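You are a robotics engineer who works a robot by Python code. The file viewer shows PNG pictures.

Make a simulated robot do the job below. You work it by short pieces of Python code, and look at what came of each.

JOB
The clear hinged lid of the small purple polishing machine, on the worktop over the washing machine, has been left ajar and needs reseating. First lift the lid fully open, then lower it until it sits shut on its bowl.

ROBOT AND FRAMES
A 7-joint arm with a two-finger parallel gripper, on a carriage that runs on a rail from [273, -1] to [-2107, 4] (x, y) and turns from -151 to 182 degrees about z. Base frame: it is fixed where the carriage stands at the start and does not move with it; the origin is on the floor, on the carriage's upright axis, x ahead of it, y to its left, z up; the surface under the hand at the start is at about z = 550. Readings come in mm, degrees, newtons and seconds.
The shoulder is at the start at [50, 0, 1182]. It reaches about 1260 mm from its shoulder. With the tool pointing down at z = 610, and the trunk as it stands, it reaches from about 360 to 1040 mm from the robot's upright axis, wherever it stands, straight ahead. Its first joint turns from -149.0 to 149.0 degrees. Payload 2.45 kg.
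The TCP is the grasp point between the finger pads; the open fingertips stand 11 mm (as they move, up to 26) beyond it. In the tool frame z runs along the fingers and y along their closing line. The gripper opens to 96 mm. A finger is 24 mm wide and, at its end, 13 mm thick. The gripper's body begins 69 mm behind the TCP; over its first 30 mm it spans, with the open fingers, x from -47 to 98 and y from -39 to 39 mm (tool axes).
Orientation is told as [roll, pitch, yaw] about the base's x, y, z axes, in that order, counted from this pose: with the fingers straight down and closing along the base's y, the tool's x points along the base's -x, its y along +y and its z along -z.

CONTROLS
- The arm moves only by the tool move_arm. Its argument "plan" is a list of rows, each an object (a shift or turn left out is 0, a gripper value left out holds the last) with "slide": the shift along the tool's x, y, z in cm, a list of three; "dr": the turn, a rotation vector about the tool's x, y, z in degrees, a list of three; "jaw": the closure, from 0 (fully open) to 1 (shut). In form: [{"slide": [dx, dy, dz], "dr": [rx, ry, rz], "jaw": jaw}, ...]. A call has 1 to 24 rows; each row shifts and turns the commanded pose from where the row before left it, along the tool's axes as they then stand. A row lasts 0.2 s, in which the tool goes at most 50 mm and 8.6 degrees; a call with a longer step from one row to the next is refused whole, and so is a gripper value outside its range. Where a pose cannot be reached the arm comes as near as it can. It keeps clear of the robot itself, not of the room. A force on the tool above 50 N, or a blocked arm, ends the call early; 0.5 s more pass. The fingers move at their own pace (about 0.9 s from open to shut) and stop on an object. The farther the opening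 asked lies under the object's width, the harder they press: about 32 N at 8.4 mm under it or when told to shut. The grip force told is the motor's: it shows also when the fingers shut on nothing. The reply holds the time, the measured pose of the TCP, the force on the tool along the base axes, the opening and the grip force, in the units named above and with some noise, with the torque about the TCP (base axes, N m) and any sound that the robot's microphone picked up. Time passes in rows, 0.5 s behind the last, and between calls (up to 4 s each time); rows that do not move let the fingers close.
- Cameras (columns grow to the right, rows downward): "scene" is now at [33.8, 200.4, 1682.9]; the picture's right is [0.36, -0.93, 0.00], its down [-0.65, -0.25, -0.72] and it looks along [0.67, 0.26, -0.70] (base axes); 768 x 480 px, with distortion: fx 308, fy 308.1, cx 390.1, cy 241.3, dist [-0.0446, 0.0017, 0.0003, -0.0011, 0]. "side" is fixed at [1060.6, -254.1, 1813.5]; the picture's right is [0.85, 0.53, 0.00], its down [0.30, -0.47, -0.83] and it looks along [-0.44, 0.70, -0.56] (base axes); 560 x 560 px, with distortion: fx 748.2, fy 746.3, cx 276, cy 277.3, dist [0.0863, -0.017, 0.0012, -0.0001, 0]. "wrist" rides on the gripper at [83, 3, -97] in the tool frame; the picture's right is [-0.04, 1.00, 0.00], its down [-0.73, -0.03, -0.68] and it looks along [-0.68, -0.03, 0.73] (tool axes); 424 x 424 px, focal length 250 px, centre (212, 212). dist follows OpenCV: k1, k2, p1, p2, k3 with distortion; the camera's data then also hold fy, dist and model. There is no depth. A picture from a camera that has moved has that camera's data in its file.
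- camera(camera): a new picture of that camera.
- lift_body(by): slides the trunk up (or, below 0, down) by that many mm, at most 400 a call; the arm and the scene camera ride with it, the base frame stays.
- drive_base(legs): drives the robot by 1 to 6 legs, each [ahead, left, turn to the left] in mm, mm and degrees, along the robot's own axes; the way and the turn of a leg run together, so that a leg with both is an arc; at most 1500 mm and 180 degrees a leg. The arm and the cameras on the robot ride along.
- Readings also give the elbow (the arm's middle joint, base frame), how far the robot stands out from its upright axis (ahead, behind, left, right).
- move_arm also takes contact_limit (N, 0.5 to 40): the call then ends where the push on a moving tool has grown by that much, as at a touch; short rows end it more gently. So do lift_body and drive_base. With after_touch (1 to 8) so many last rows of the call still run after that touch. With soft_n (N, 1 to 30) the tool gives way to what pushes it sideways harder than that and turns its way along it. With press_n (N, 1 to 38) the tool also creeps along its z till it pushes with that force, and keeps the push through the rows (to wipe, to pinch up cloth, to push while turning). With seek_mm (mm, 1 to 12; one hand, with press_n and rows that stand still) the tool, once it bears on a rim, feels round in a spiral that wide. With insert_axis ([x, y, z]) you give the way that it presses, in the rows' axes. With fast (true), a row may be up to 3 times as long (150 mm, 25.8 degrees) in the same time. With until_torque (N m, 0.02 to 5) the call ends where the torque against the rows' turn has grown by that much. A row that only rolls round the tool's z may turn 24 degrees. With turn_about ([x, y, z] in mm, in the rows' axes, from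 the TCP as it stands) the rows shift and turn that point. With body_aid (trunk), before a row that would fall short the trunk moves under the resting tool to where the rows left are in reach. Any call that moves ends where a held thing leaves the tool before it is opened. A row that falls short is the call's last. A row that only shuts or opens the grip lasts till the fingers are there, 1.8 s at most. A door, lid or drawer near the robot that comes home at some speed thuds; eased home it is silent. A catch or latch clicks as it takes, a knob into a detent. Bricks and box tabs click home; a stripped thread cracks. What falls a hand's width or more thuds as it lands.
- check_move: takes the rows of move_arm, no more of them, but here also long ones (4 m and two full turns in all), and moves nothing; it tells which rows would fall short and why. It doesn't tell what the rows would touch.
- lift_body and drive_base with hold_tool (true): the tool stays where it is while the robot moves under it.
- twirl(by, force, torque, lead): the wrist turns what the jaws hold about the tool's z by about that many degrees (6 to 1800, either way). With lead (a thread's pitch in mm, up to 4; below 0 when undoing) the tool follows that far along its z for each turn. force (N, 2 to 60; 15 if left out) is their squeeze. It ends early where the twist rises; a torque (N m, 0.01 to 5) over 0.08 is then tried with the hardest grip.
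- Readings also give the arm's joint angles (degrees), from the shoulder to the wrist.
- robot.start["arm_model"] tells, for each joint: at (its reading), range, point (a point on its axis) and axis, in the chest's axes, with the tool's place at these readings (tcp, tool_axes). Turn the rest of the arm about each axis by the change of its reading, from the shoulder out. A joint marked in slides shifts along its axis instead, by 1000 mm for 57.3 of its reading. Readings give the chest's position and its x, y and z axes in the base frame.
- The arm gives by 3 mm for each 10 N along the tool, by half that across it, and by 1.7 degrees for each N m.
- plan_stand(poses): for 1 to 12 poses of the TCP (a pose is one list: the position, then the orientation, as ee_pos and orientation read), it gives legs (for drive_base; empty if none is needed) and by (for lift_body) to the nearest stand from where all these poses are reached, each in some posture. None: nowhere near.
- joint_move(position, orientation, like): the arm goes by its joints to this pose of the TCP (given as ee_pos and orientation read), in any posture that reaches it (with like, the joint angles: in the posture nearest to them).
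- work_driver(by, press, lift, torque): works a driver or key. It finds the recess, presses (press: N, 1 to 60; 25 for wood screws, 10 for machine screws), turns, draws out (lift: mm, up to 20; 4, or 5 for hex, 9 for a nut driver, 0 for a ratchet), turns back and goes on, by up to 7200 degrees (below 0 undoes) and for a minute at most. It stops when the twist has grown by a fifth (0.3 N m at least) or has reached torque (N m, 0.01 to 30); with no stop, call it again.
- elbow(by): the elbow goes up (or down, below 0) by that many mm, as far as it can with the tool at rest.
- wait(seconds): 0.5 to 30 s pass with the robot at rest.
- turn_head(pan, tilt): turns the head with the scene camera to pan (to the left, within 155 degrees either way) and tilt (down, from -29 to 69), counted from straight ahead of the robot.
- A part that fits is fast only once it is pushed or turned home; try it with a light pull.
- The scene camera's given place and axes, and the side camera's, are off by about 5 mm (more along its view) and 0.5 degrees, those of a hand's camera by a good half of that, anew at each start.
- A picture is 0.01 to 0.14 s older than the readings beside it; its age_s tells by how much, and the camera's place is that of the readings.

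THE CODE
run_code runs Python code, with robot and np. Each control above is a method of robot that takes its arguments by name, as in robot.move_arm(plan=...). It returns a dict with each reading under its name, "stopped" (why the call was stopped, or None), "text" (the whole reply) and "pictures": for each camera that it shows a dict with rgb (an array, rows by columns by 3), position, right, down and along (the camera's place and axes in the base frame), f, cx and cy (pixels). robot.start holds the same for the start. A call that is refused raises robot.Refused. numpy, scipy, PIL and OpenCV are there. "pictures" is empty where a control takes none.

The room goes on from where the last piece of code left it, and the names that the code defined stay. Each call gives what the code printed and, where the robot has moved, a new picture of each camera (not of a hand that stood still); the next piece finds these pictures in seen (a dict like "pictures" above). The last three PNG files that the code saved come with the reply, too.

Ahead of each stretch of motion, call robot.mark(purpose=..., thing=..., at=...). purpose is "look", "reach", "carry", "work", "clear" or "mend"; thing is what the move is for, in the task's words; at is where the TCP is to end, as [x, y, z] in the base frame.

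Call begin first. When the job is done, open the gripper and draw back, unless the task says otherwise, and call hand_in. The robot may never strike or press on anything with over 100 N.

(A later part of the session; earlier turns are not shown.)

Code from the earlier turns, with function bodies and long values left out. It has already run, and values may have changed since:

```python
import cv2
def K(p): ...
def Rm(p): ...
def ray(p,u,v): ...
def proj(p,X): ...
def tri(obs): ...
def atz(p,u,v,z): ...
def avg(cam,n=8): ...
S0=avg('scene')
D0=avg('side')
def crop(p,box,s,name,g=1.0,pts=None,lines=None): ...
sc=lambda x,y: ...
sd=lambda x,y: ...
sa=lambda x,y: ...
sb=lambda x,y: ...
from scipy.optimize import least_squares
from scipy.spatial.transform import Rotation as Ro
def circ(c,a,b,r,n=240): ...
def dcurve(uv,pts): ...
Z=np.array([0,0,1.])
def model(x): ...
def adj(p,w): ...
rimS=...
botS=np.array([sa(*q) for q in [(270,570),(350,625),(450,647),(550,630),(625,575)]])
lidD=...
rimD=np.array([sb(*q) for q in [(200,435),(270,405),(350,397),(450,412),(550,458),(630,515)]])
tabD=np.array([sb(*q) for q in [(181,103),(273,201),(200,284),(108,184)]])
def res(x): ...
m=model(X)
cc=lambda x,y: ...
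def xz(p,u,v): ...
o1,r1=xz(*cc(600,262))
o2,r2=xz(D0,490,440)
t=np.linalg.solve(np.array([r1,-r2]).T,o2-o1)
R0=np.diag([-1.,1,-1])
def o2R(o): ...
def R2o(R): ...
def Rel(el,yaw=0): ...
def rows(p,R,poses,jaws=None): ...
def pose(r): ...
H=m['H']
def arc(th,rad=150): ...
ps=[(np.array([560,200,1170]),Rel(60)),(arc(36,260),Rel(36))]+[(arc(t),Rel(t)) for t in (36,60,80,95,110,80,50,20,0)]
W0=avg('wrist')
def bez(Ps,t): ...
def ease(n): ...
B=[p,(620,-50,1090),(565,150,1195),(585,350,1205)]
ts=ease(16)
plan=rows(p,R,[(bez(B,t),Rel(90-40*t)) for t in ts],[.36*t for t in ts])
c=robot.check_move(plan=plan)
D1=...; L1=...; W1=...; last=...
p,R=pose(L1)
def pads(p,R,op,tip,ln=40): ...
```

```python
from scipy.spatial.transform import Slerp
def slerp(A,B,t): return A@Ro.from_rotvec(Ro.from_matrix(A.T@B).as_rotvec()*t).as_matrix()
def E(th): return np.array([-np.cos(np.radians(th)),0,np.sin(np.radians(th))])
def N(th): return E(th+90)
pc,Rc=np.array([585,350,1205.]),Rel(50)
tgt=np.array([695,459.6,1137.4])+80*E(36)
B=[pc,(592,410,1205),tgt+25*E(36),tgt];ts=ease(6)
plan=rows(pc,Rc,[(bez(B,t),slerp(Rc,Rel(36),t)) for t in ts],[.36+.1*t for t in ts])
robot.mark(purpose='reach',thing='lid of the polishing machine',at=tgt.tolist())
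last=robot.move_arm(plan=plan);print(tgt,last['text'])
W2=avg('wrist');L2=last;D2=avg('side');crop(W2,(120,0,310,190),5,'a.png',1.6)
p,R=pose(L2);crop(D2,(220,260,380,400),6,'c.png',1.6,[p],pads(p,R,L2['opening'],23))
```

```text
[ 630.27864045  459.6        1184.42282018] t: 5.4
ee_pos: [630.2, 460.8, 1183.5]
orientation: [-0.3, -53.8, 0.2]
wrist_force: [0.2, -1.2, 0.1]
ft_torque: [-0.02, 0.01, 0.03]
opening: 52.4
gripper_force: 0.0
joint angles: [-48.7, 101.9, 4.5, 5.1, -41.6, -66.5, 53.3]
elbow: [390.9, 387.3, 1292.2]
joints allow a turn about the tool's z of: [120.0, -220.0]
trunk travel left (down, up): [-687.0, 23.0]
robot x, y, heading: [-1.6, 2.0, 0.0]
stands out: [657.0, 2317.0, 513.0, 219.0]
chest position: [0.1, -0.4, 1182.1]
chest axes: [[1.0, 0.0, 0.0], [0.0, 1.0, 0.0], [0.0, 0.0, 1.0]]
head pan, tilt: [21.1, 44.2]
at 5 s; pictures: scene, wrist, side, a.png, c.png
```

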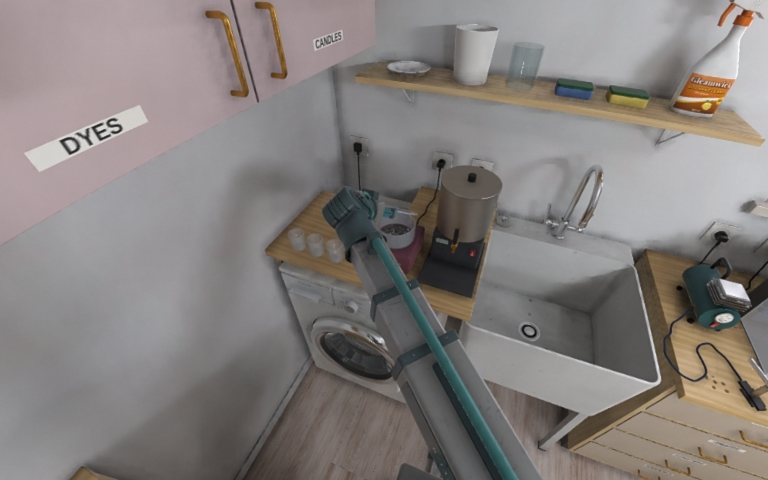

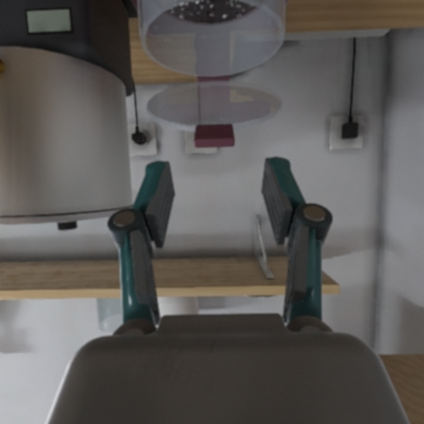

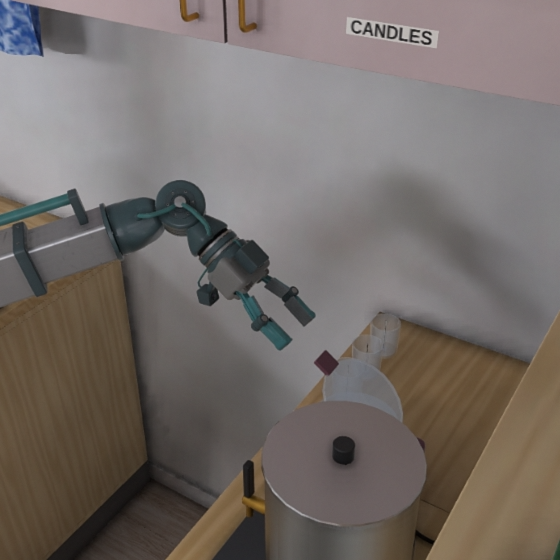

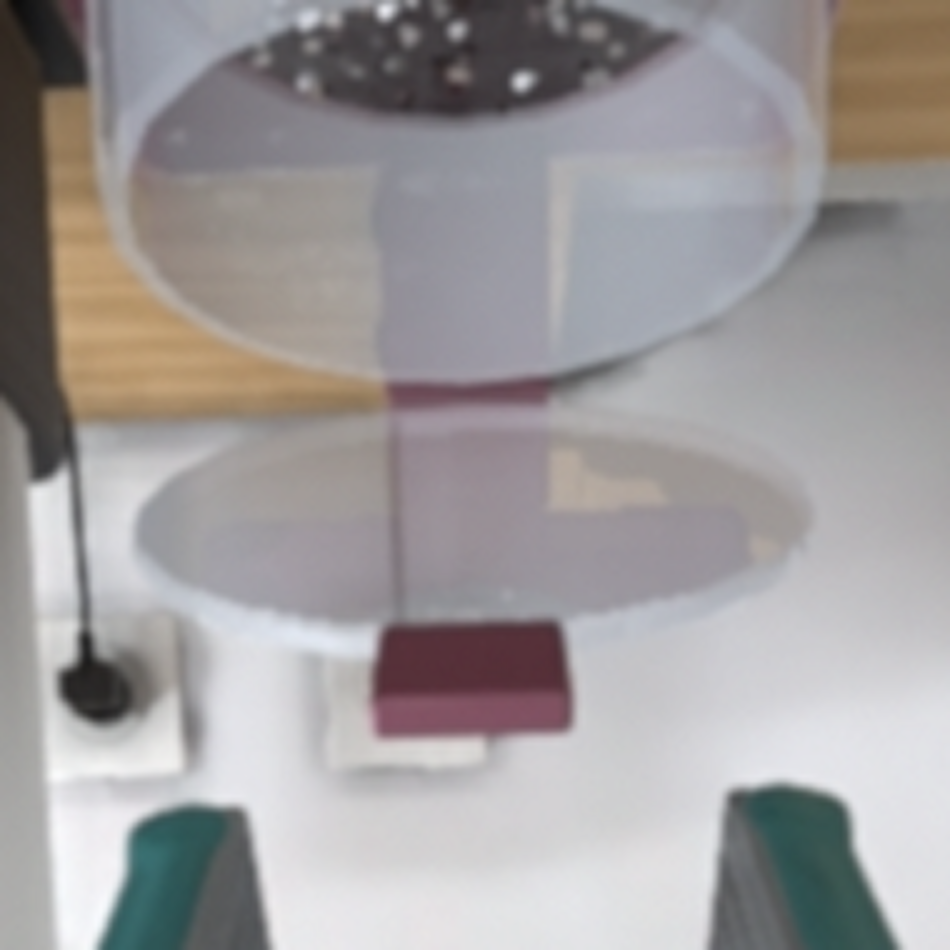

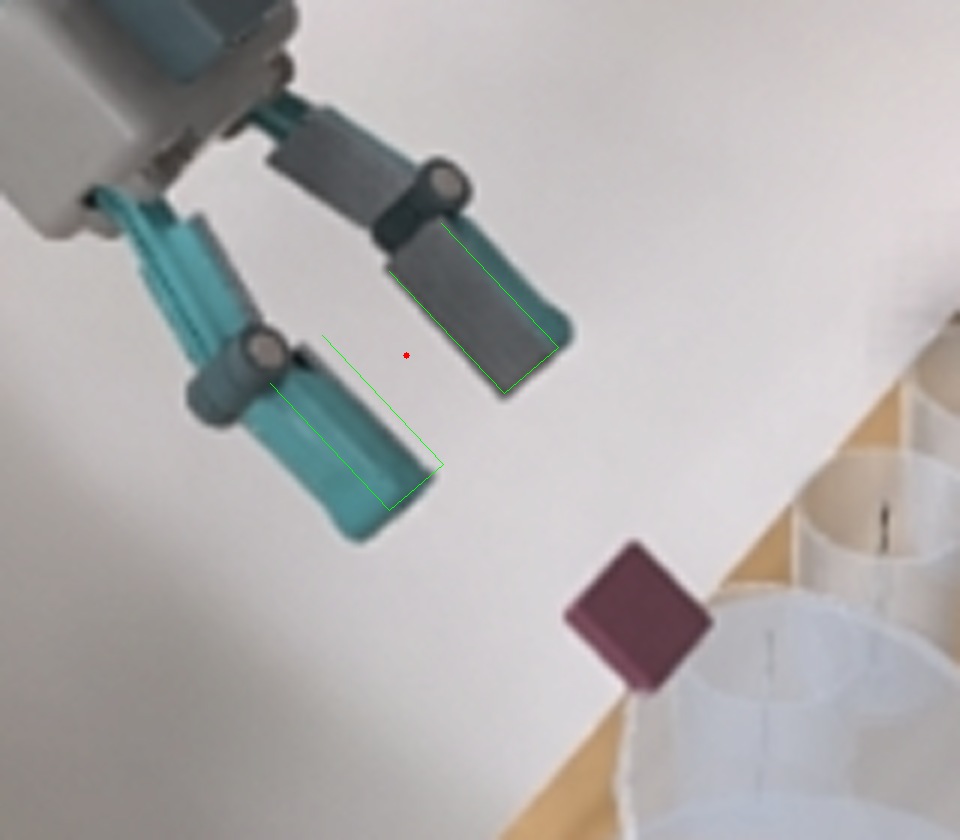

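```python
w1=lambda L:np.array([(230+(x+.5)/6-.5,(y+.5)/6-.5) for x,y in L])
w2=lambda L:np.array([(120+(x+.5)/5-.5,(y+.5)/5-.5) for x,y in L])
names='cx cy zr r ri zb yaw th lx ly lz rl lt t0 t1 tw n0 n1'.split()
def model2(x):
    cx,cy,zr,r,ri,zb,yaw,th,lx,ly,lz,rl,lt,t0,t1,tw,n0,n1=x[:18]
    f=np.array([-np.cos(np.radians(yaw)),-np.sin(np.radians(yaw)),0]);l=np.cross(f,Z)
    e=f*np.cos(np.radians(th))+Z*np.sin(np.radians(th));n=-f*np.sin(np.radians(th))+Z*np.cos(np.radians(th))
    C=np.array([cx,cy,zr]);Lc=np.array([lx,ly,lz])
    T=lambda a,b,c:Lc+e*(t0,t1)[a]+l*b*tw/2+n*(n0,n1)[c]
    return dict(C=C,L=Lc,e=e,n=n,l=l,f=f,T=T,rim=circ(C,f,l,r),rin=circ(C,f,l,ri),bot=circ(np.array([cx,cy,zb]),f,l,r),lu=circ(Lc,e,l,rl),lt=circ(Lc+n*lt,e,l,rl),
      tab=np.array([T(1,1,1),T(0,1,1),T(0,-1,1),T(1,-1,1),T(1,1,1),T(1,1,0),T(0,1,0),T(0,-1,0),T(1,-1,0),T(1,1,0)]))
def adjw(p,w,t):
    Rr=Rm(p).T;q=adj(p,Rr@w);q['position']=p['position']+Rr@t;return q
def cams(x): return adj(S0,x[18:21]),adj(D0,x[21:24]),adjw(W1,x[24:27],x[27:30]),adjw(W2,x[24:27],x[27:30])
p2,R2=pose(L2)
def res2(x):
    m=model2(x);T=m['T'];S,D,A,Bc=cams(x)
    dc=lambda c,k,pts:dcurve(proj(c,m[k]),pts)
    tip,hw,ho=x[30:33]
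    r=[dc(S,'rim',rimS[:6]),dc(S,'bot',botS),dc(D,'lt',lidD[:8]),dc(D,'lu',lidD[8:]),dc(D,'rim',rimD),(proj(D,m['tab'][:4])-tabD).ravel(),
      proj(S,T(1,1,1))[0]-sa(322,190),proj(S,T(1,-1,1))[0]-sa(432,215),
      (proj(A,[T(0,-1,0),T(0,1,0),T(1,1,0),T(1,1,1),T(1,-1,1),T(1,-1,0),T(0,-1,1)])-w1([(475,877),(640,872),(708,912),(703,945),(520,951),(525,918),(465,910)])).ravel(),
      dc(A,'lu',w1([(122,822),(170,785),(260,762),(400,753),(550,760),(700,785),(800,825),(200,858),(330,873),(740,868)])),
      dc(A,'lt',w1([(200,873),(340,897),(440,903),(740,887)])),
      dc(A,'rim',w1([(130,640),(170,695),(250,730),(350,738),(450,726),(600,680),(700,630),(780,560),(806,490)])),
      dc(A,'rin',w1([(240,495),(330,432),(430,393),(550,375),(660,382)])),
      dc(A,'bot',w1([(120,350),(190,215),(300,130),(420,80),(550,52),(670,65),(740,115)])),
      (proj(Bc,[T(0,-1,0),T(0,1,0),T(1,1,0),T(1,1,1),T(1,-1,1),T(1,-1,0)])-w2([(385,625),(560,621),(572,690),(572,728),(378,737),(374,697)])).ravel(),
      dc(Bc,'lu',w2([(135,535),(180,480),(280,432),(400,408),(480,403),(600,410),(720,443),(800,495),(813,520),(220,598),(320,622),(650,610),(740,580)])),
      dc(Bc,'lt',w2([(220,622),(320,650),(650,632)])),
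      dc(Bc,'rim',w2([(105,210),(150,295),(250,355),(380,382),(470,386),(600,368),(720,315),(800,235),(826,160)])),
      dc(Bc,'rin',w2([(135,160),(190,80),(270,22),(690,38),(770,110)])),
      (proj(Bc,[p2+R2@np.array([hw,s*ho,tip]) for s in(-1,1)])-w2([(245,808),(727,792)])).ravel(),
      (proj(D,[p2+R2@np.array([a*hw,s*ho,tip]) for a,s in[(1,1),(-1,1),(-1,-1)]])-np.array([(220+(a+.5)/6-.5,260+(b+.5)/6-.5) for a,b in[(503,399),(556,352),(437,476)]])).ravel(),
      x[18:24]/.6*.5,x[24:27]/.3*.5,x[27:30]/3*.5,[(m['L']-m['C'])@m['l'],(hw-11.5)/2,(ho-26.2)/2]]
    return np.concatenate(r)
x0=np.r_[[742,460,1055,62,58,1000,0,36,754,460,1095,64,4,61,87,30,-1,6],np.zeros(12),[23,11.5,26.2]]
o=least_squares(res2,x0);X2=o.x;print(dict(zip(names,X2.round(1))),X2[18:].round(2),np.sqrt(np.mean(o.fun**2)))
m2=model2(X2);S,D,A,Bc=cams(X2)
Rh=Ro.from_rotvec(m2['l']*np.radians(X2[7])).as_matrix()
for gap in (0,1):
    Hh=m2['C']+np.linalg.lstsq(np.eye(3)-Rh,m2['L']-m2['C']-Rh@(Z*gap),rcond=1e-6)[0];print('hinge',Hh)
print('tab end',(m2['T'](1,0,0)+m2['T'](1,0,1))/2)
ks=('rim','bot','lu','tab')
crop(A,(230,0,390,170),6,'a.png',1.6,[Hh],[m2[k] for k in ks]);crop(Bc,(120,0,310,190),5,'b.png',1.6,[Hh],[m2[k] for k in ks])
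```

```text
{'cx': np.float64(735.5), 'cy': np.float64(458.2), 'zr': np.float64(1053.5), 'r': np.float64(63.1), 'ri': np.float64(58.3), 'zb': np.float64(998.7), 'yaw': np.float64(-0.7), 'th': np.float64(35.6), 'lx': np.float64(747.2), 'ly': np.float64(458.4), 'lz': np.float64(1095.9), 'rl': np.float64(64.6), 'lt': np.float64(3.8), 't0': np.float64(60.9), 't1': np.float64(86.9), 'tw': np.float64(28.1), 'n0': np.float64(-0.3), 'n1': np.float64(5.2)} [ 0.36 -0.46  0.27  0.16  0.53  0.03  0.56 -0.28 -0.12 -1.47  4.74 -8.95
 15.3  11.68 26.84] 0.5428697925813953
hinge [ 807.33710905  457.34932502 1056.40778531]
hinge [ 805.77876879  457.36790088 1056.90778531]
tab end [ 677.98392649  459.25216866 1148.37320855]
at 5 s; pictures: a.png, b.png
```

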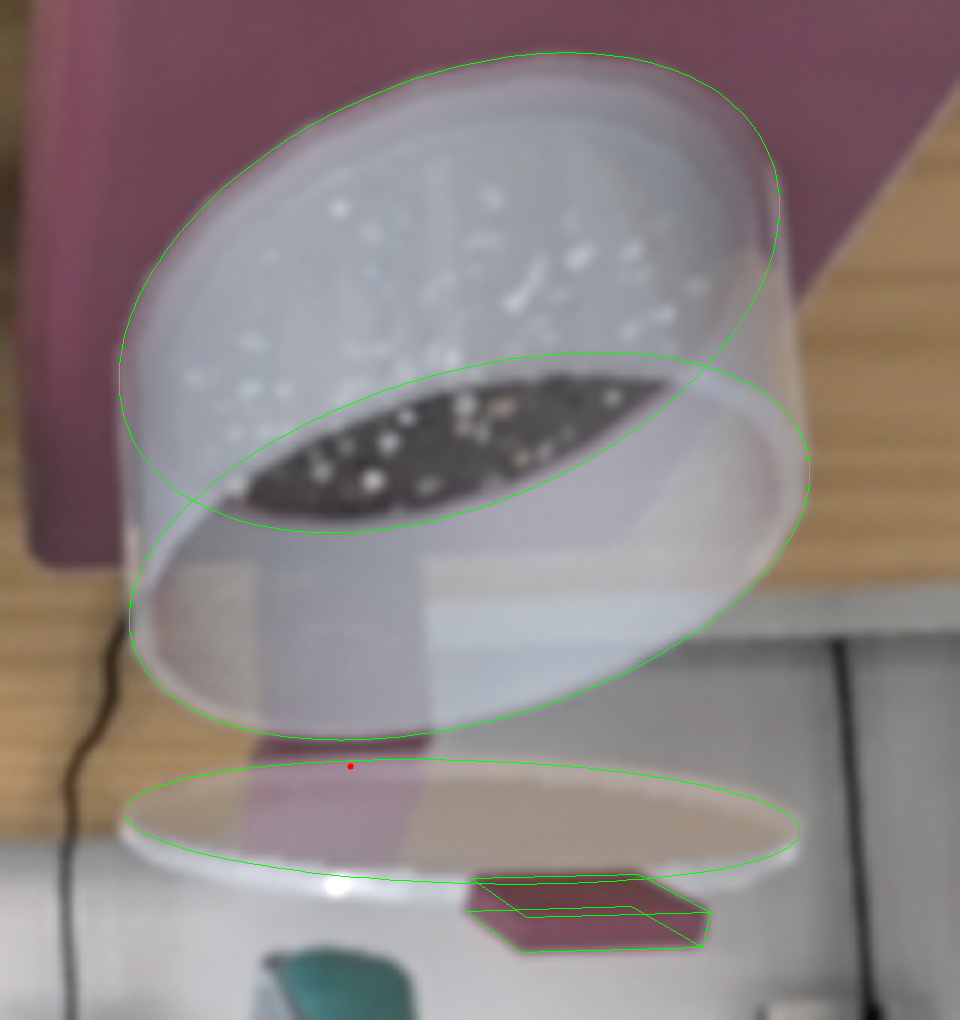

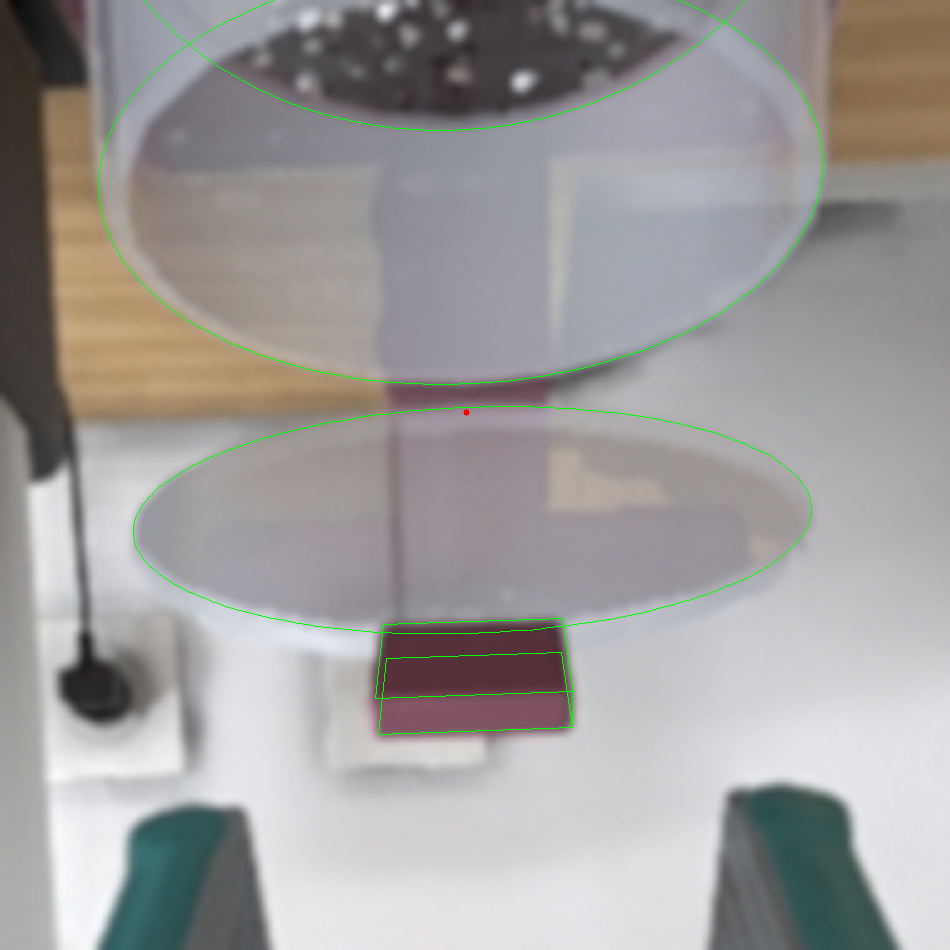

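```python
def avg(cam,n=8):
    rs=[robot.camera(camera=cam) for i in range(n)];ps=[r['pictures'][cam] for r in rs]
    p=dict(ps[-1]);p['rgb']=np.mean([q['rgb'] for q in ps],0).round().astype(np.uint8)
    p['sd']=np.std([q['position'] for q in ps],0),np.std([q['along'] for q in ps],0)
    for k in('position','right','down','along'):p[k]=np.mean([q[k] for q in ps],0)
    return p
W2=avg('wrist',12);print(W2['sd'])
p0,R00=pose(robot.start)
for W,L in((W0,robot.start),(W1,L1),(W2,L2)):
    p,R=pose(L);print(R.T@(W['position']-p),R.T@W['along'])
crop(W0,(95,160,155,220),12,'a.png',1.6,None,pads(p0,R00,96,11))
crop(W0,(290,155,350,215),12,'b.png',1.6,None,pads(p0,R00,96,11))
def cams(x): return adj(S0,x[18:21]),adj(D0,x[21:24]),adjw(W1,x[24:27]+x[33:36],x[27:30]+x[36:39]),adjw(W2,x[24:27]+x[39:42],x[27:30])
def res3(x):
    W=adjw(W0,x[24:27],x[27:30]);hw=x[31]
    r=(proj(W,[p0+R00@np.array([a*hw,s*48,11]) for a,s in[(1,-1),(-1,-1),(1,1),(-1,1)]])-(np.array([(247,352),(271,420),(627,340),(606,410)])+.5)/2+.5).ravel()
    return np.r_[res2(x),r*1.5,x[33:36]/.15*.5,x[36:39]/.5*.5,x[39:42]/.15*.5,(x[30]-23)/1.5]
o=least_squares(res3,np.r_[x0,np.zeros(9)]);X2=o.x;print({k:float(v) for k,v in zip(names,X2.round(1))},X2[18:].round(2),np.sqrt(np.mean(o.fun**2)))
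m2=model2(X2);S,D,A,Bc=cams(X2)
Rh=Ro.from_rotvec(m2['l']*np.radians(X2[7])).as_matrix()
for gap in (0,1):
    Hh=m2['C']+np.linalg.lstsq(np.eye(3)-Rh,m2['L']-m2['C']-Rh@(Z*gap),rcond=1e-6)[0];print('hinge',Hh)
print('tab end',(m2['T'](1,0,0)+m2['T'](1,0,1))/2)
```

```text
(array([1.13686838e-13, 1.13686838e-13, 2.27373675e-13]), array([2.22044605e-16, 3.46944695e-18, 0.00000000e+00]))
[ 82.8          3.66946605 -97.09374346] [-0.6788     -0.02748086  0.73385315]
[ 81.58763233   3.32681707 -96.79969287] [-0.67665235 -0.02407135  0.73587316]
[ 80.94123802   2.43125638 -97.39946089] [-0.67904959 -0.02742542  0.73358052]
{'cx': 743.4, 'cy': 458.4, 'zr': 1048.5, 'r': 62.9, 'ri': 57.7, 'zb': 994.1, 'yaw': -0.3, 'th': 35.6, 'lx': 754.6, 'ly': 458.7, 'lz': 1091.0, 'rl': 64.4, 'lt': 3.9, 't0': 61.0, 't1': 86.9, 'tw': 27.9, 'n0': -0.3, 'n1': 5.2} [ 2.700e-01 -5.800e-01  1.600e-01  3.000e-02  8.000e-02 -1.300e-01
  5.100e-01 -1.300e-01 -1.000e-01 -2.970e+00 -1.400e-01  8.200e-01
  2.326e+01  1.167e+01  2.622e+01 -4.000e-02  1.600e-01  4.000e-02
  6.100e-01  1.900e-01 -2.000e-02  5.000e-01  3.600e-01 -1.400e-01] 0.5429012252255377
hinge [ 815.07632518  458.01905087 1052.38524179]
hinge [ 813.52095397  458.02777561 1052.88524179]
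tab end [ 685.39426422  459.06631033 1143.61016192]
at 5 s; pictures: a.png, b.png
```

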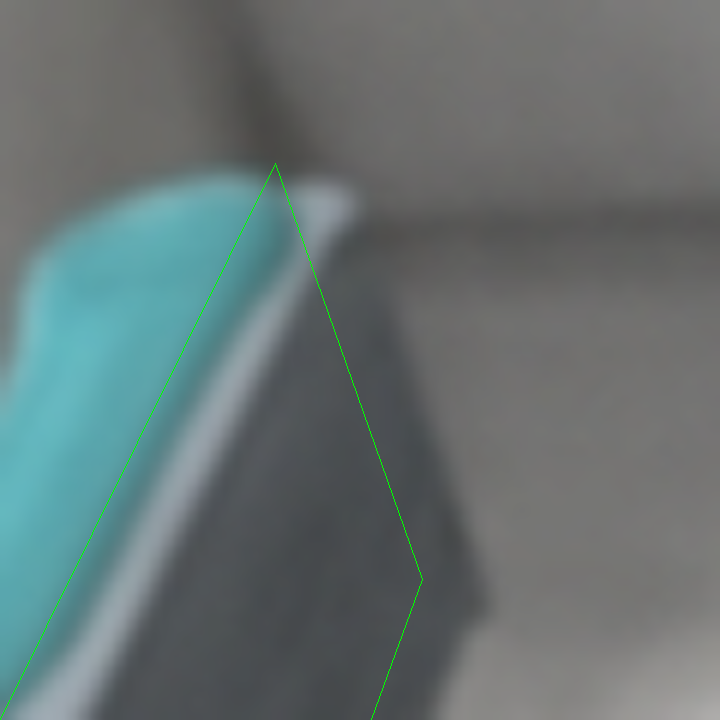

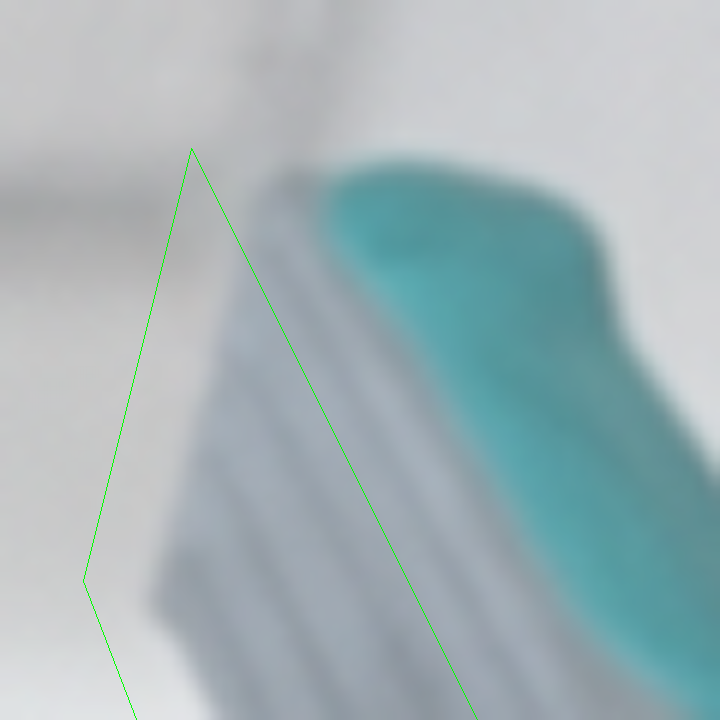

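```python
H=np.array([814.2,458.7,1052.5]);th0=35.3;RAD=163.5
g=H+RAD*E(th0);print(g)
pc,Rc=tgt,Rel(36);ts=ease(6)
plan=rows(pc,Rc,[(pc+(g-pc)*t,slerp(Rc,Rel(th0),t)) for t in ts],[.46+.1*t for t in ts])
robot.mark(purpose='reach',thing='lid of the polishing machine',at=g.tolist())
last=robot.move_arm(plan=plan);print(last['text']);pc,Rc=g,Rel(th0)
W3=avg('wrist');L3=last;D3=avg('side')
def WA(W): return adjw(W,X2[24:27]+X2[39:42]/2,X2[27:30])
crop(WA(W3),(100,60,330,260),4,'a.png',1.6,[H],[m2[k] for k in ks])
p,R=pose(L3);crop(D3,(270,310,390,420),8,'c.png',1.6)
```

```text
[ 680.76150402  458.7        1146.97972159]
t: 6.9
ee_pos: [680.5, 458.3, 1145.5]
orientation: [-0.1, -54.6, 0.1]
wrist_force: [0.7, 0.2, -0.1]
ft_torque: [-0.02, -0.01, 0.02]
opening: 43.2
gripper_force: 0.2
joint angles: [-45.3, 97.9, 5.2, 5.8, -41.5, -60.9, 53.7]
elbow: [436.7, 390.5, 1257.4]
joints allow a turn about the tool's z of: [110.0, -220.0]
trunk travel left (down, up): [-687.0, 23.0]
robot x, y, heading: [-1.6, 2.0, 0.0]
stands out: [708.0, 2317.0, 510.0, 219.0]
chest position: [0.2, -0.5, 1182.1]
chest axes: [[1.0, 0.0, -0.0001], [0.0, 1.0, 0.0], [0.0001, 0.0, 1.0]]
head pan, tilt: [21.1, 44.2]
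at 7 s; pictures: scene, wrist, side, a.png, c.png
```

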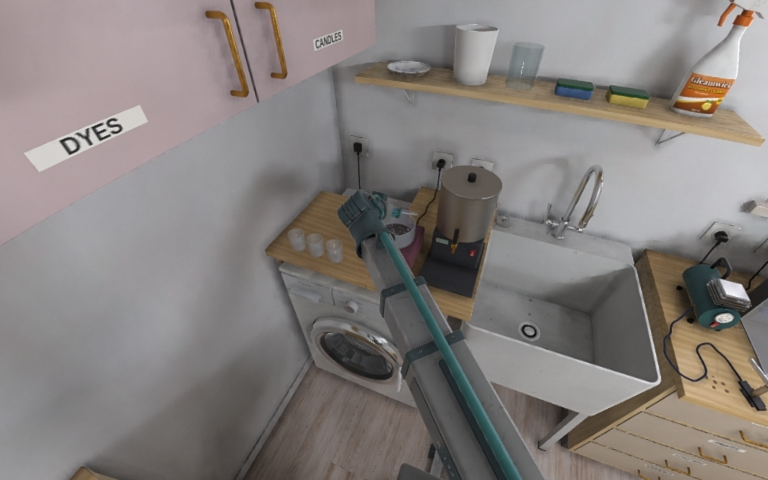

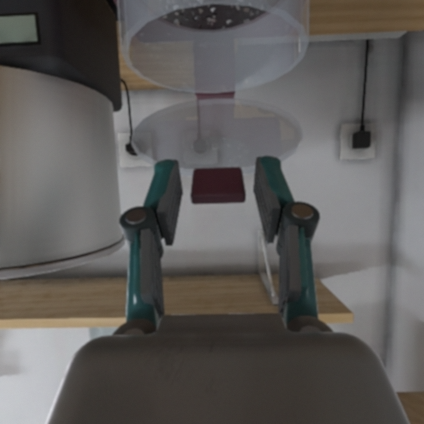

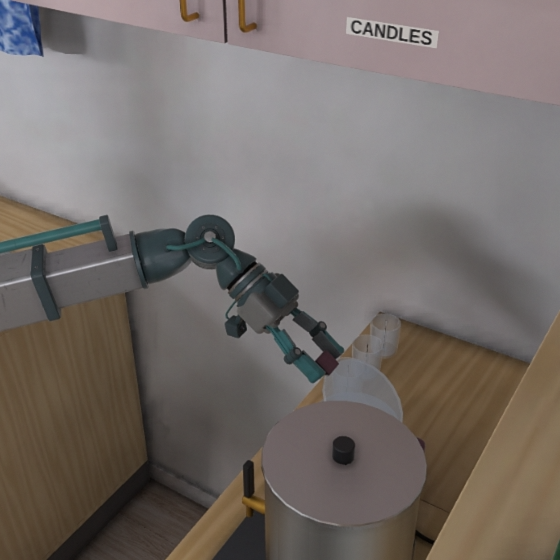

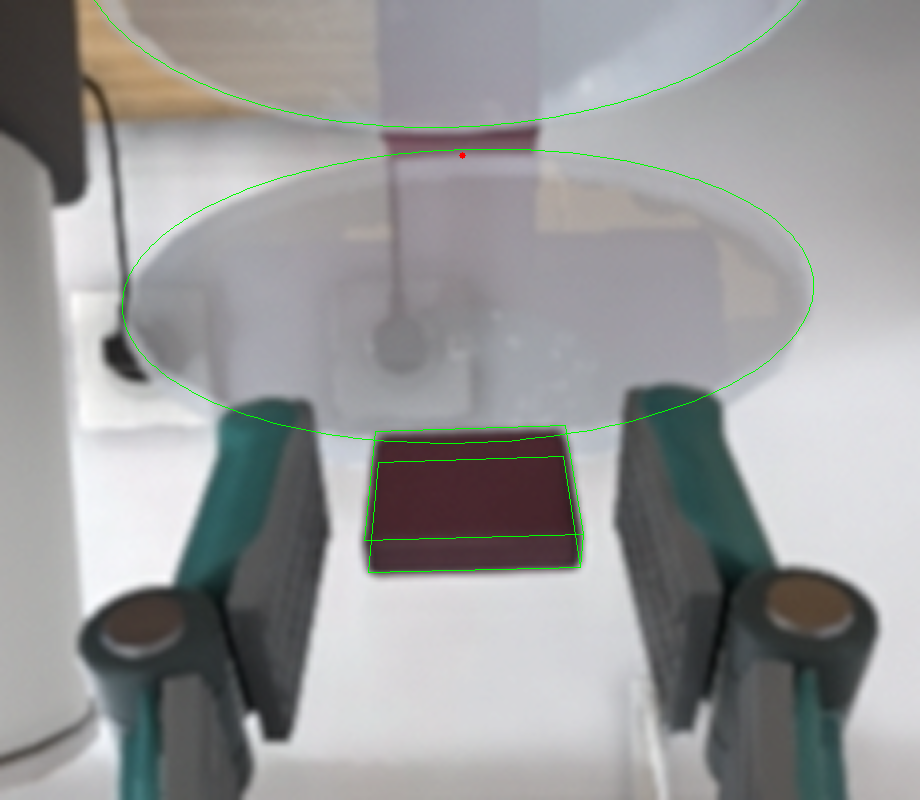

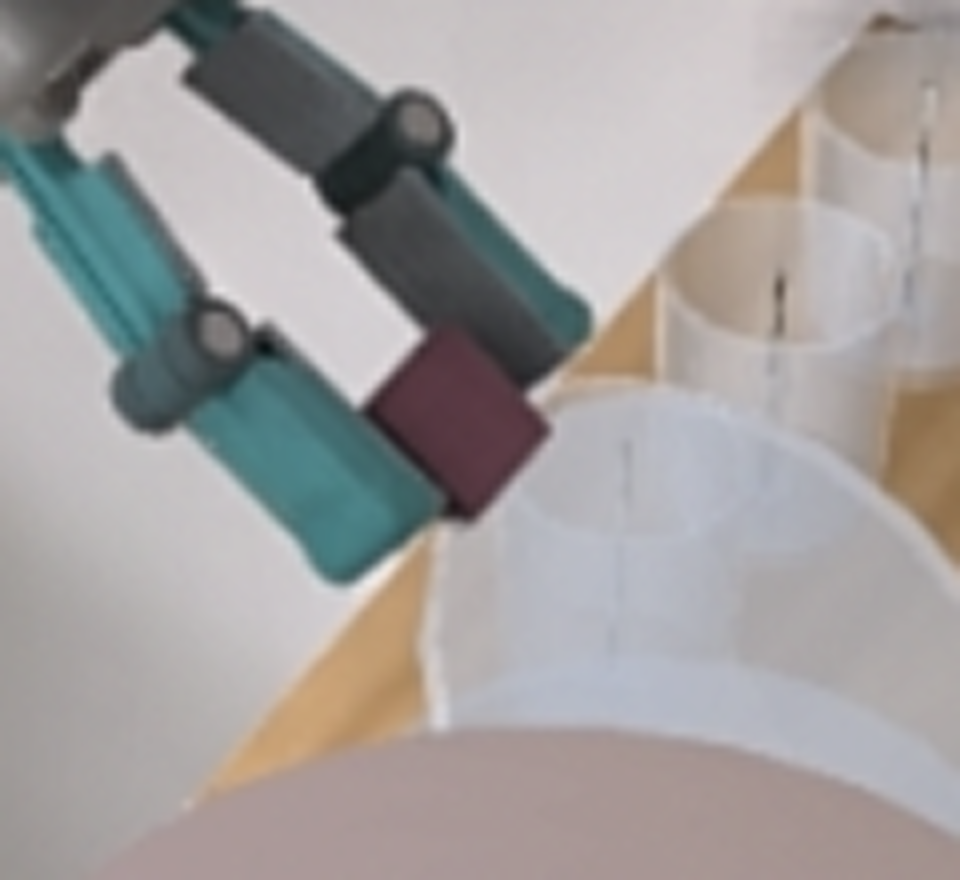

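```python
def arc(th,rad=None): return H+(rad or RAD)*E(th)
robot.mark(purpose='work',thing='lid of the polishing machine',at=arc(80).tolist())
last=robot.move_arm(plan=[{'jaw':.755}]);print(last['text'])
if 24<last['opening']<31 and last['gripper_force']>5:
    ths=np.linspace(th0,80,13)[1:]
    last=robot.move_arm(plan=rows(pc,Rc,[(arc(t),Rel(t)) for t in ths]),contact_limit=6);print(last['text'])
    pc,Rc=arc(80),Rel(80)
W4=avg('wrist');L4=last;D4=avg('side')
crop(WA(W4),(100,60,330,260),4,'a.png',1.6,[H],[m2[k] for k in ('rim','bot')])
crop(D4,(300,260,460,470),5,'c.png',1.6)
```

```text
t: 8.2
ee_pos: [680.5, 458.4, 1145.4]
orientation: [-0.1, -54.6, 0.1]
wrist_force: [1.0, -0.3, 0.0]
mean force: [0.05, -0.21, -0.04]
ft_torque: [0.09, -0.01, 0.05]
opening: 30.0
gripper_force: 19.0
joint angles: [-45.3, 97.9, 5.2, 5.8, -41.5, -60.9, 53.7]
elbow: [436.7, 390.5, 1257.4]
joints allow a turn about the tool's z of: [110.0, -220.0]
trunk travel left (down, up): [-687.0, 23.0]
robot x, y, heading: [-1.6, 2.0, 0.0]
stands out: [709.0, 2317.0, 510.0, 218.0]
chest position: [0.1, -0.4, 1182.1]
chest axes: [[1.0, 0.0, 0.0], [0.0, 1.0, 0.0], [0.0, 0.0, 1.0]]
head pan, tilt: [21.1, 44.2]
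t: 13.8
ee_pos: [785.4, 458.7, 1214.7]
orientation: [0.0, -10.0, 0.0]
wrist_force: [-0.5, -1.4, 1.9]
ft_torque: [0.14, 0.02, -0.01]
opening: 30.0
gripper_force: 18.8
joint angles: [-33.3, 106.4, 11.5, 12.0, -5.5, -98.0, 32.1]
elbow: [666.3, 407.4, 1399.6]
joints allow a turn about the tool's z of: [140.0, -200.0]
trunk travel left (down, up): [-687.0, 23.0]
robot x, y, heading: [-1.6, 2.0, 0.0]
stands out: [818.0, 2317.0, 510.0, 219.0]
chest position: [-0.1, -0.7, 1182.1]
chest axes: [[1.0, 0.0, 0.0002], [0.0, 1.0, 0.0002], [-0.0002, -0.0002, 1.0]]
head pan, tilt: [21.1, 44.2]
at 14 s; pictures: scene, wrist, side, a.png, c.png
```

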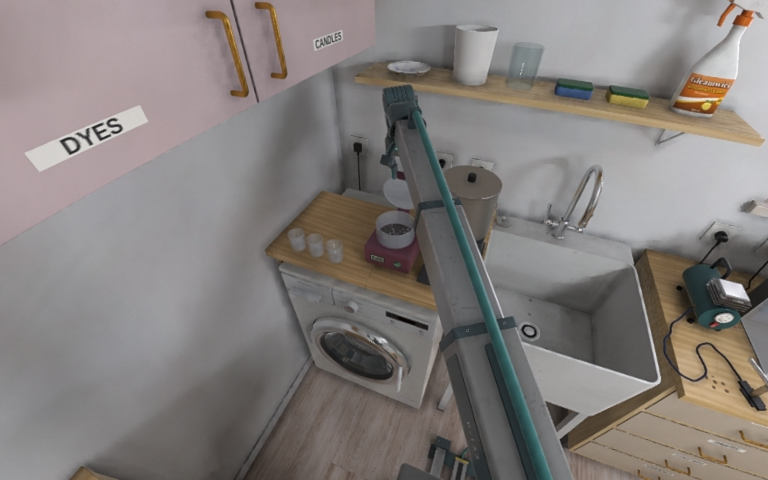

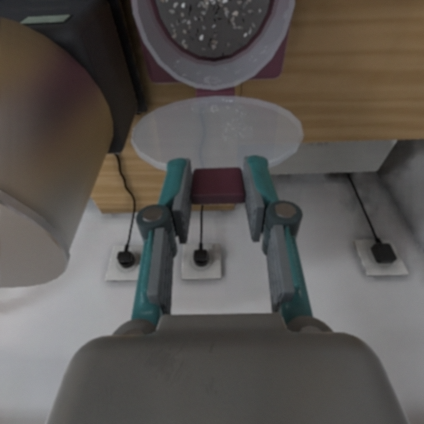

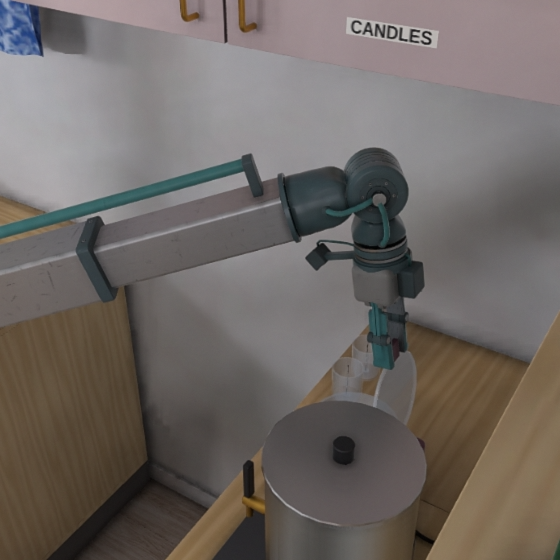

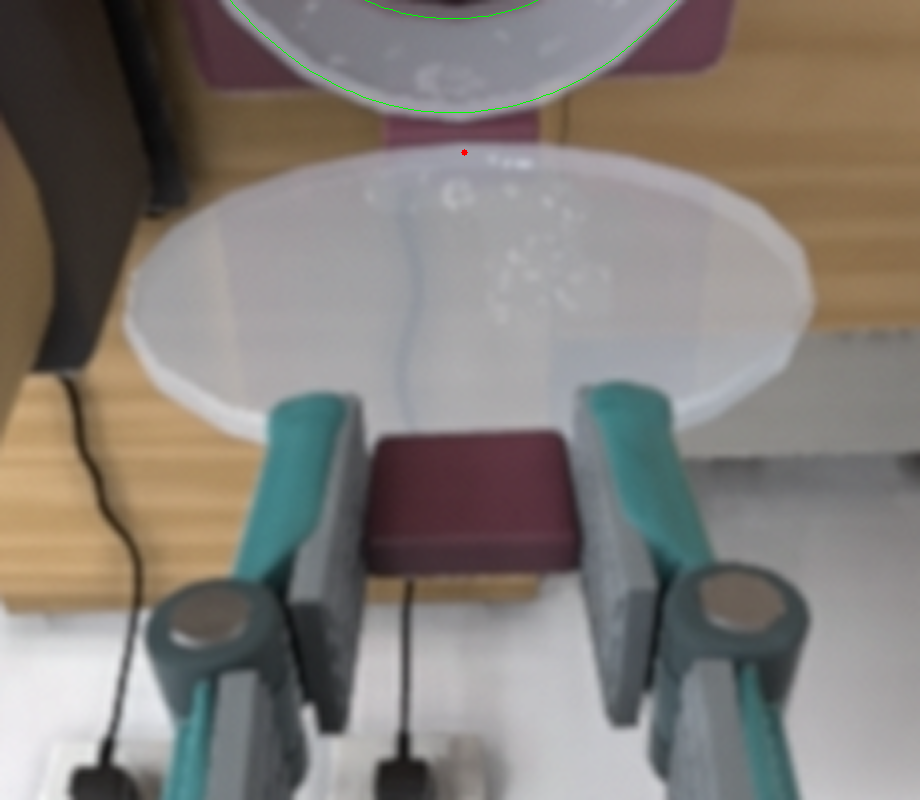

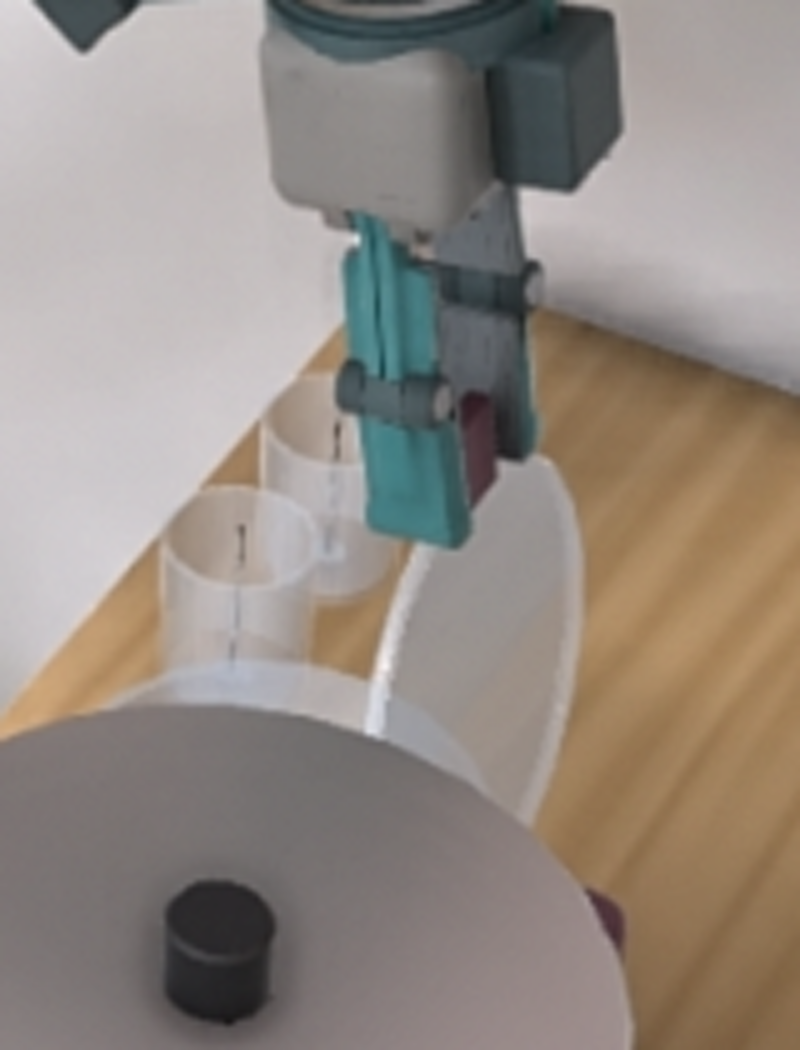

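```python
def lp(th,el=None):
    el=min(th,98) if el is None else el
    return H+148*E(th)+(RAD-148)*E(el),Rel(el)
def ang(r):
    p,R=pose(r);q=p+R[:,2]*(RAD-148)-H;return round(float(np.degrees(np.arctan2(q[2],-q[0]))),1),round(float(np.hypot(q[0],q[2])),1)
ths=np.r_[82,84,85.5,87,np.linspace(88,106,20)]
plan=rows(pc,Rc,[lp(t) for t in ths]);c=robot.check_move(plan=plan);print(c['text'])
if 'would fall short' not in c['text']:
    robot.mark(purpose='work',thing='lid of the polishing machine',at=lp(106)[0].tolist())
    last=robot.move_arm(plan=plan,contact_limit=4);print(last['text'],last['stopped'],ang(last))
    W5=avg('wrist');L5=last;D5=avg('side')
    crop(WA(W5),(100,0,330,260),4,'a.png',1.6,[H],[m2[k] for k in ('rim','bot')])
    crop(D5,(320,260,480,470),5,'c.png',1.6)
```

```text
every row is in reach
t: 18.4
ee_pos: [839.8, 458.4, 1214.8]
orientation: [-0.1, 8.4, -0.1]
wrist_force: [-1.1, -2.3, 3.2]
ft_torque: [-0.05, 0.09, -0.01]
opening: 30.0
gripper_force: 19.7
joint angles: [-29.2, 104.7, 14.4, 14.9, 4.3, -112.1, 30.6]
elbow: [787.5, 411.8, 1401.7]
joints allow a turn about the tool's z of: [140.0, -200.0]
trunk travel left (down, up): [-687.0, 23.0]
robot x, y, heading: [-1.5, 2.0, 0.0]
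stands out: [927.0, 2317.0, 510.0, 218.0]
chest position: [-0.1, -0.7, 1182.1]
chest axes: [[1.0, -0.0001, 0.0002], [0.0001, 1.0, 0.0003], [-0.0002, -0.0003, 1.0]]
head pan, tilt: [21.1, 44.2]
stopped in row 20: the force on the tool changed by as much as was asked; the commanded pose now lies on the row's line, as far along as the tool got stopped in row 20: the force on the tool changed by as much as was asked; the commanded pose now lies on the row's line, as far along as the tool got (99.0, 148.8)
at 18 s; pictures: scene, wrist, side, a.png, c.png
```

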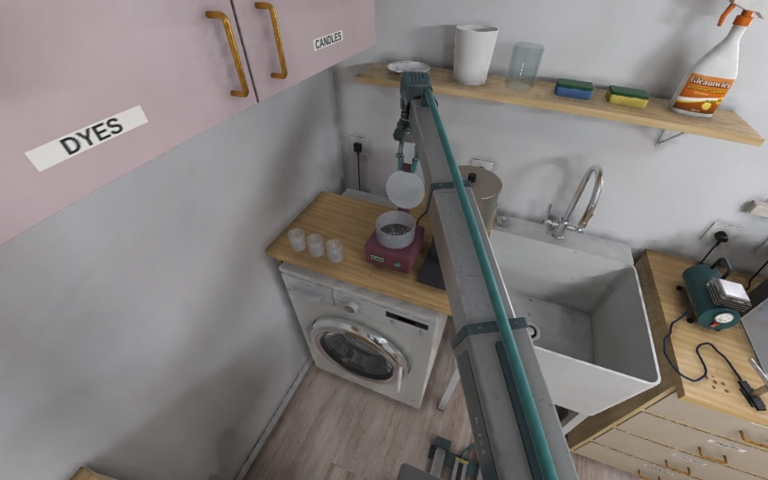

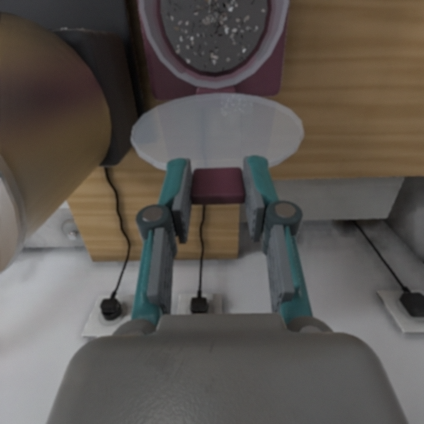

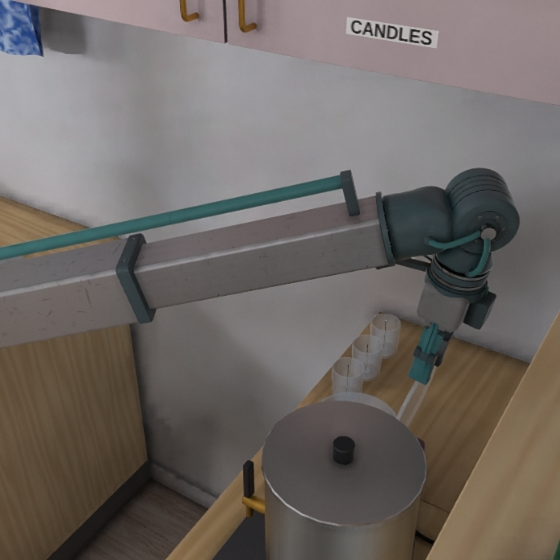

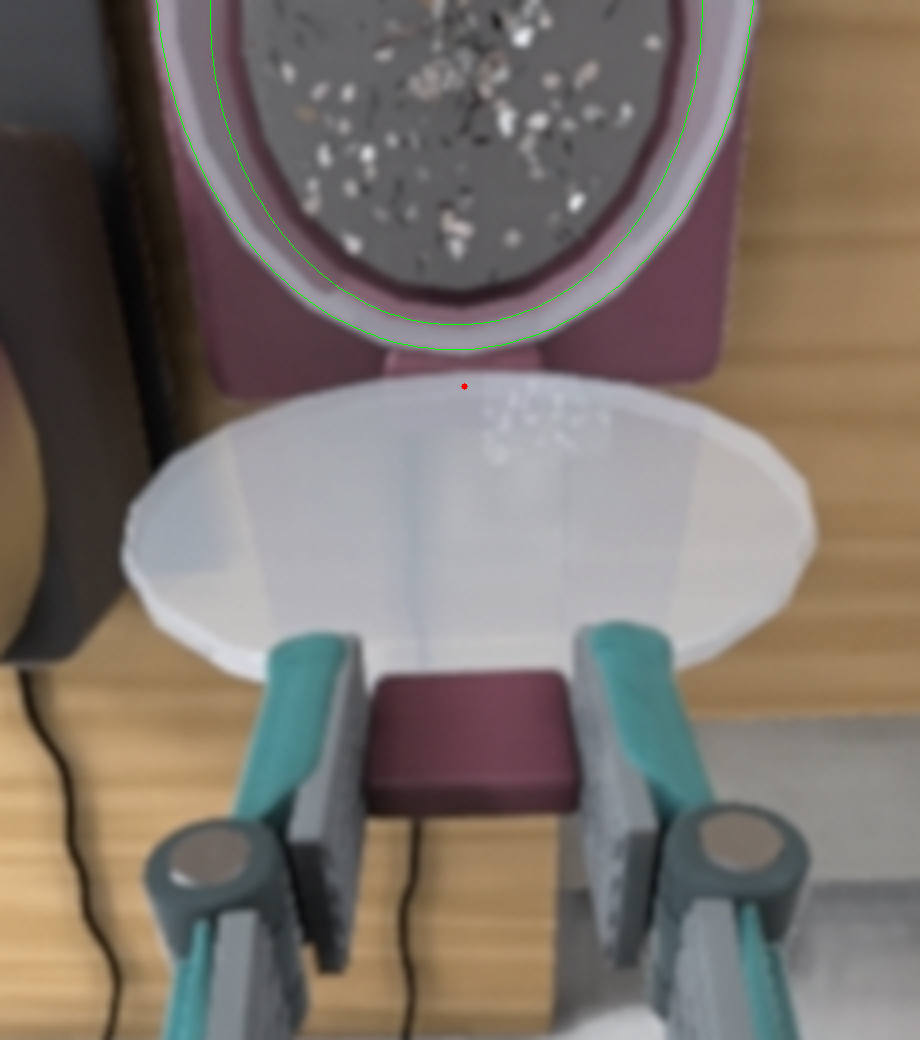

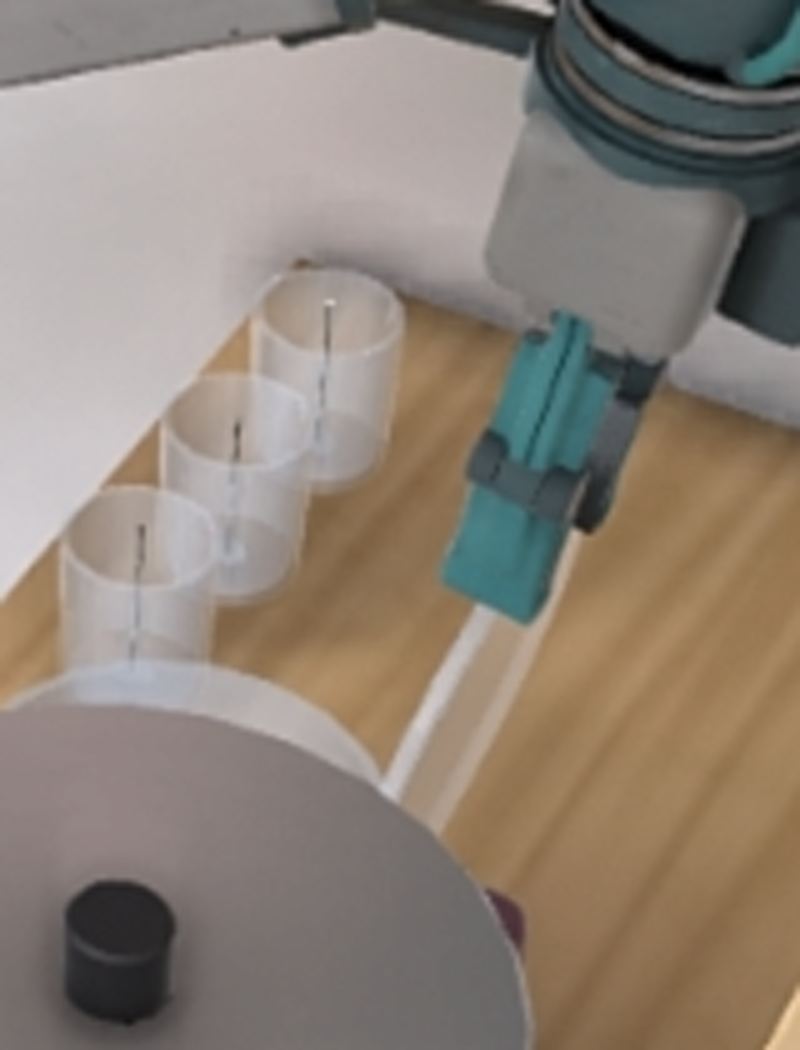

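```python
r=robot.wait(seconds=0.5);print(r['text'],ang(r));last=r
o1,r1=xz(WA(W1),75,325.5);o2,r2=xz(D,490,440);o3,r3=xz(S,*cc(600,262)[1:])
for (a,b),(c_,d) in (((o1,r1),(o2,r2)),((o3,r3),(o2,r2))):
    t=np.linalg.solve(np.array([b,-d]).T,c_-a);print('shelf edge',a+b*t[0])
S5=avg('scene')
def shift(A,B,box):
    f=lambda P:cv2.cvtColor(P['rgb'],cv2.COLOR_RGB2GRAY)[box[1]:box[3],box[0]:box[2]].astype(np.float32)
    return cv2.findTransformECC(f(A),f(B),np.eye(2,3,dtype=np.float32),cv2.MOTION_TRANSLATION)[1][:,2]
print('body shift px',shift(S0,S5,(360,238,414,278)),shift(D0,D5,(416,432,436,456)))
def lidat(th):
    Q=Ro.from_rotvec(m2['l']*np.radians(th-X2[7])).as_matrix()
    return [(m2[k]-H)@Q.T+H for k in('lu','lt','tab')]
crop(adj(D5,X2[21:24]),(370,330,470,460),8,'c.png',1.6,[H],lidat(100))
crop(WA(W5),(100,0,330,260),4,'a.png',1.6,[H],lidat(100))
```

```text
t: 18.9
ee_pos: [839.7, 458.4, 1214.8]
orientation: [-0.1, 8.2, 0.0]
wrist_force: [-1.5, -3.3, 2.6]
mean force: [-0.7, -2.49, 2.23]
ft_torque: [-0.07, 0.1, 0.01]
opening: 30.0
gripper_force: 18.8
joint angles: [-29.3, 104.7, 14.4, 14.9, 4.2, -111.9, 30.6]
elbow: [787.3, 413.7, 1406.6]
trunk travel left (down, up): [-687.0, 23.0]
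robot x, y, heading: [-1.6, 2.0, 0.0]
stands out: [926.0, 2317.0, 510.0, 219.0]
chest position: [-0.2, -0.8, 1182.1]
chest axes: [[1.0, -0.0001, 0.0003], [0.0001, 1.0, 0.0004], [-0.0003, -0.0004, 1.0]]
head pan, tilt: [21.1, 44.2] (99.0, 148.8)
shelf edge [ 978.46751568 1374.08252499]
shelf edge [ 982.40590193 1395.15330783]
Traceback (most recent call last):
  File "code13", line 10, in <module>
    print('body shift px',shift(S0,S5,(360,238,414,278)),shift(D0,D5,(416,432,436,456)))
                                                         ~~~~~^^^^^^^^^^^^^^^^^^^^^^^^^
  File "code13", line 9, in shift
    return cv2.findTransformECC(f(A),f(B),np.eye(2,3,dtype=np.float32),cv2.MOTION_TRANSLATION)[1][:,2]
           ~~~~~~~~~~~~~~~~~~~~^^^^^^^^^^^^^^^^^^^^^^^^^^^^^^^^^^^^^^^^^^^^^^^^^^^^^^^^^^^^^^^
cv2.error: OpenCV(4.12.0) /io/opencv/modules/video/src/ecc.cpp:589: error: (-7:Iterations do not converge) The algorithm stopped before its convergence. The correlation is going to be minimized. Images may be uncorrelated or non-overlapped in function 'findTransformECC'
at 19 s; pictures: scene, wrist, side
```

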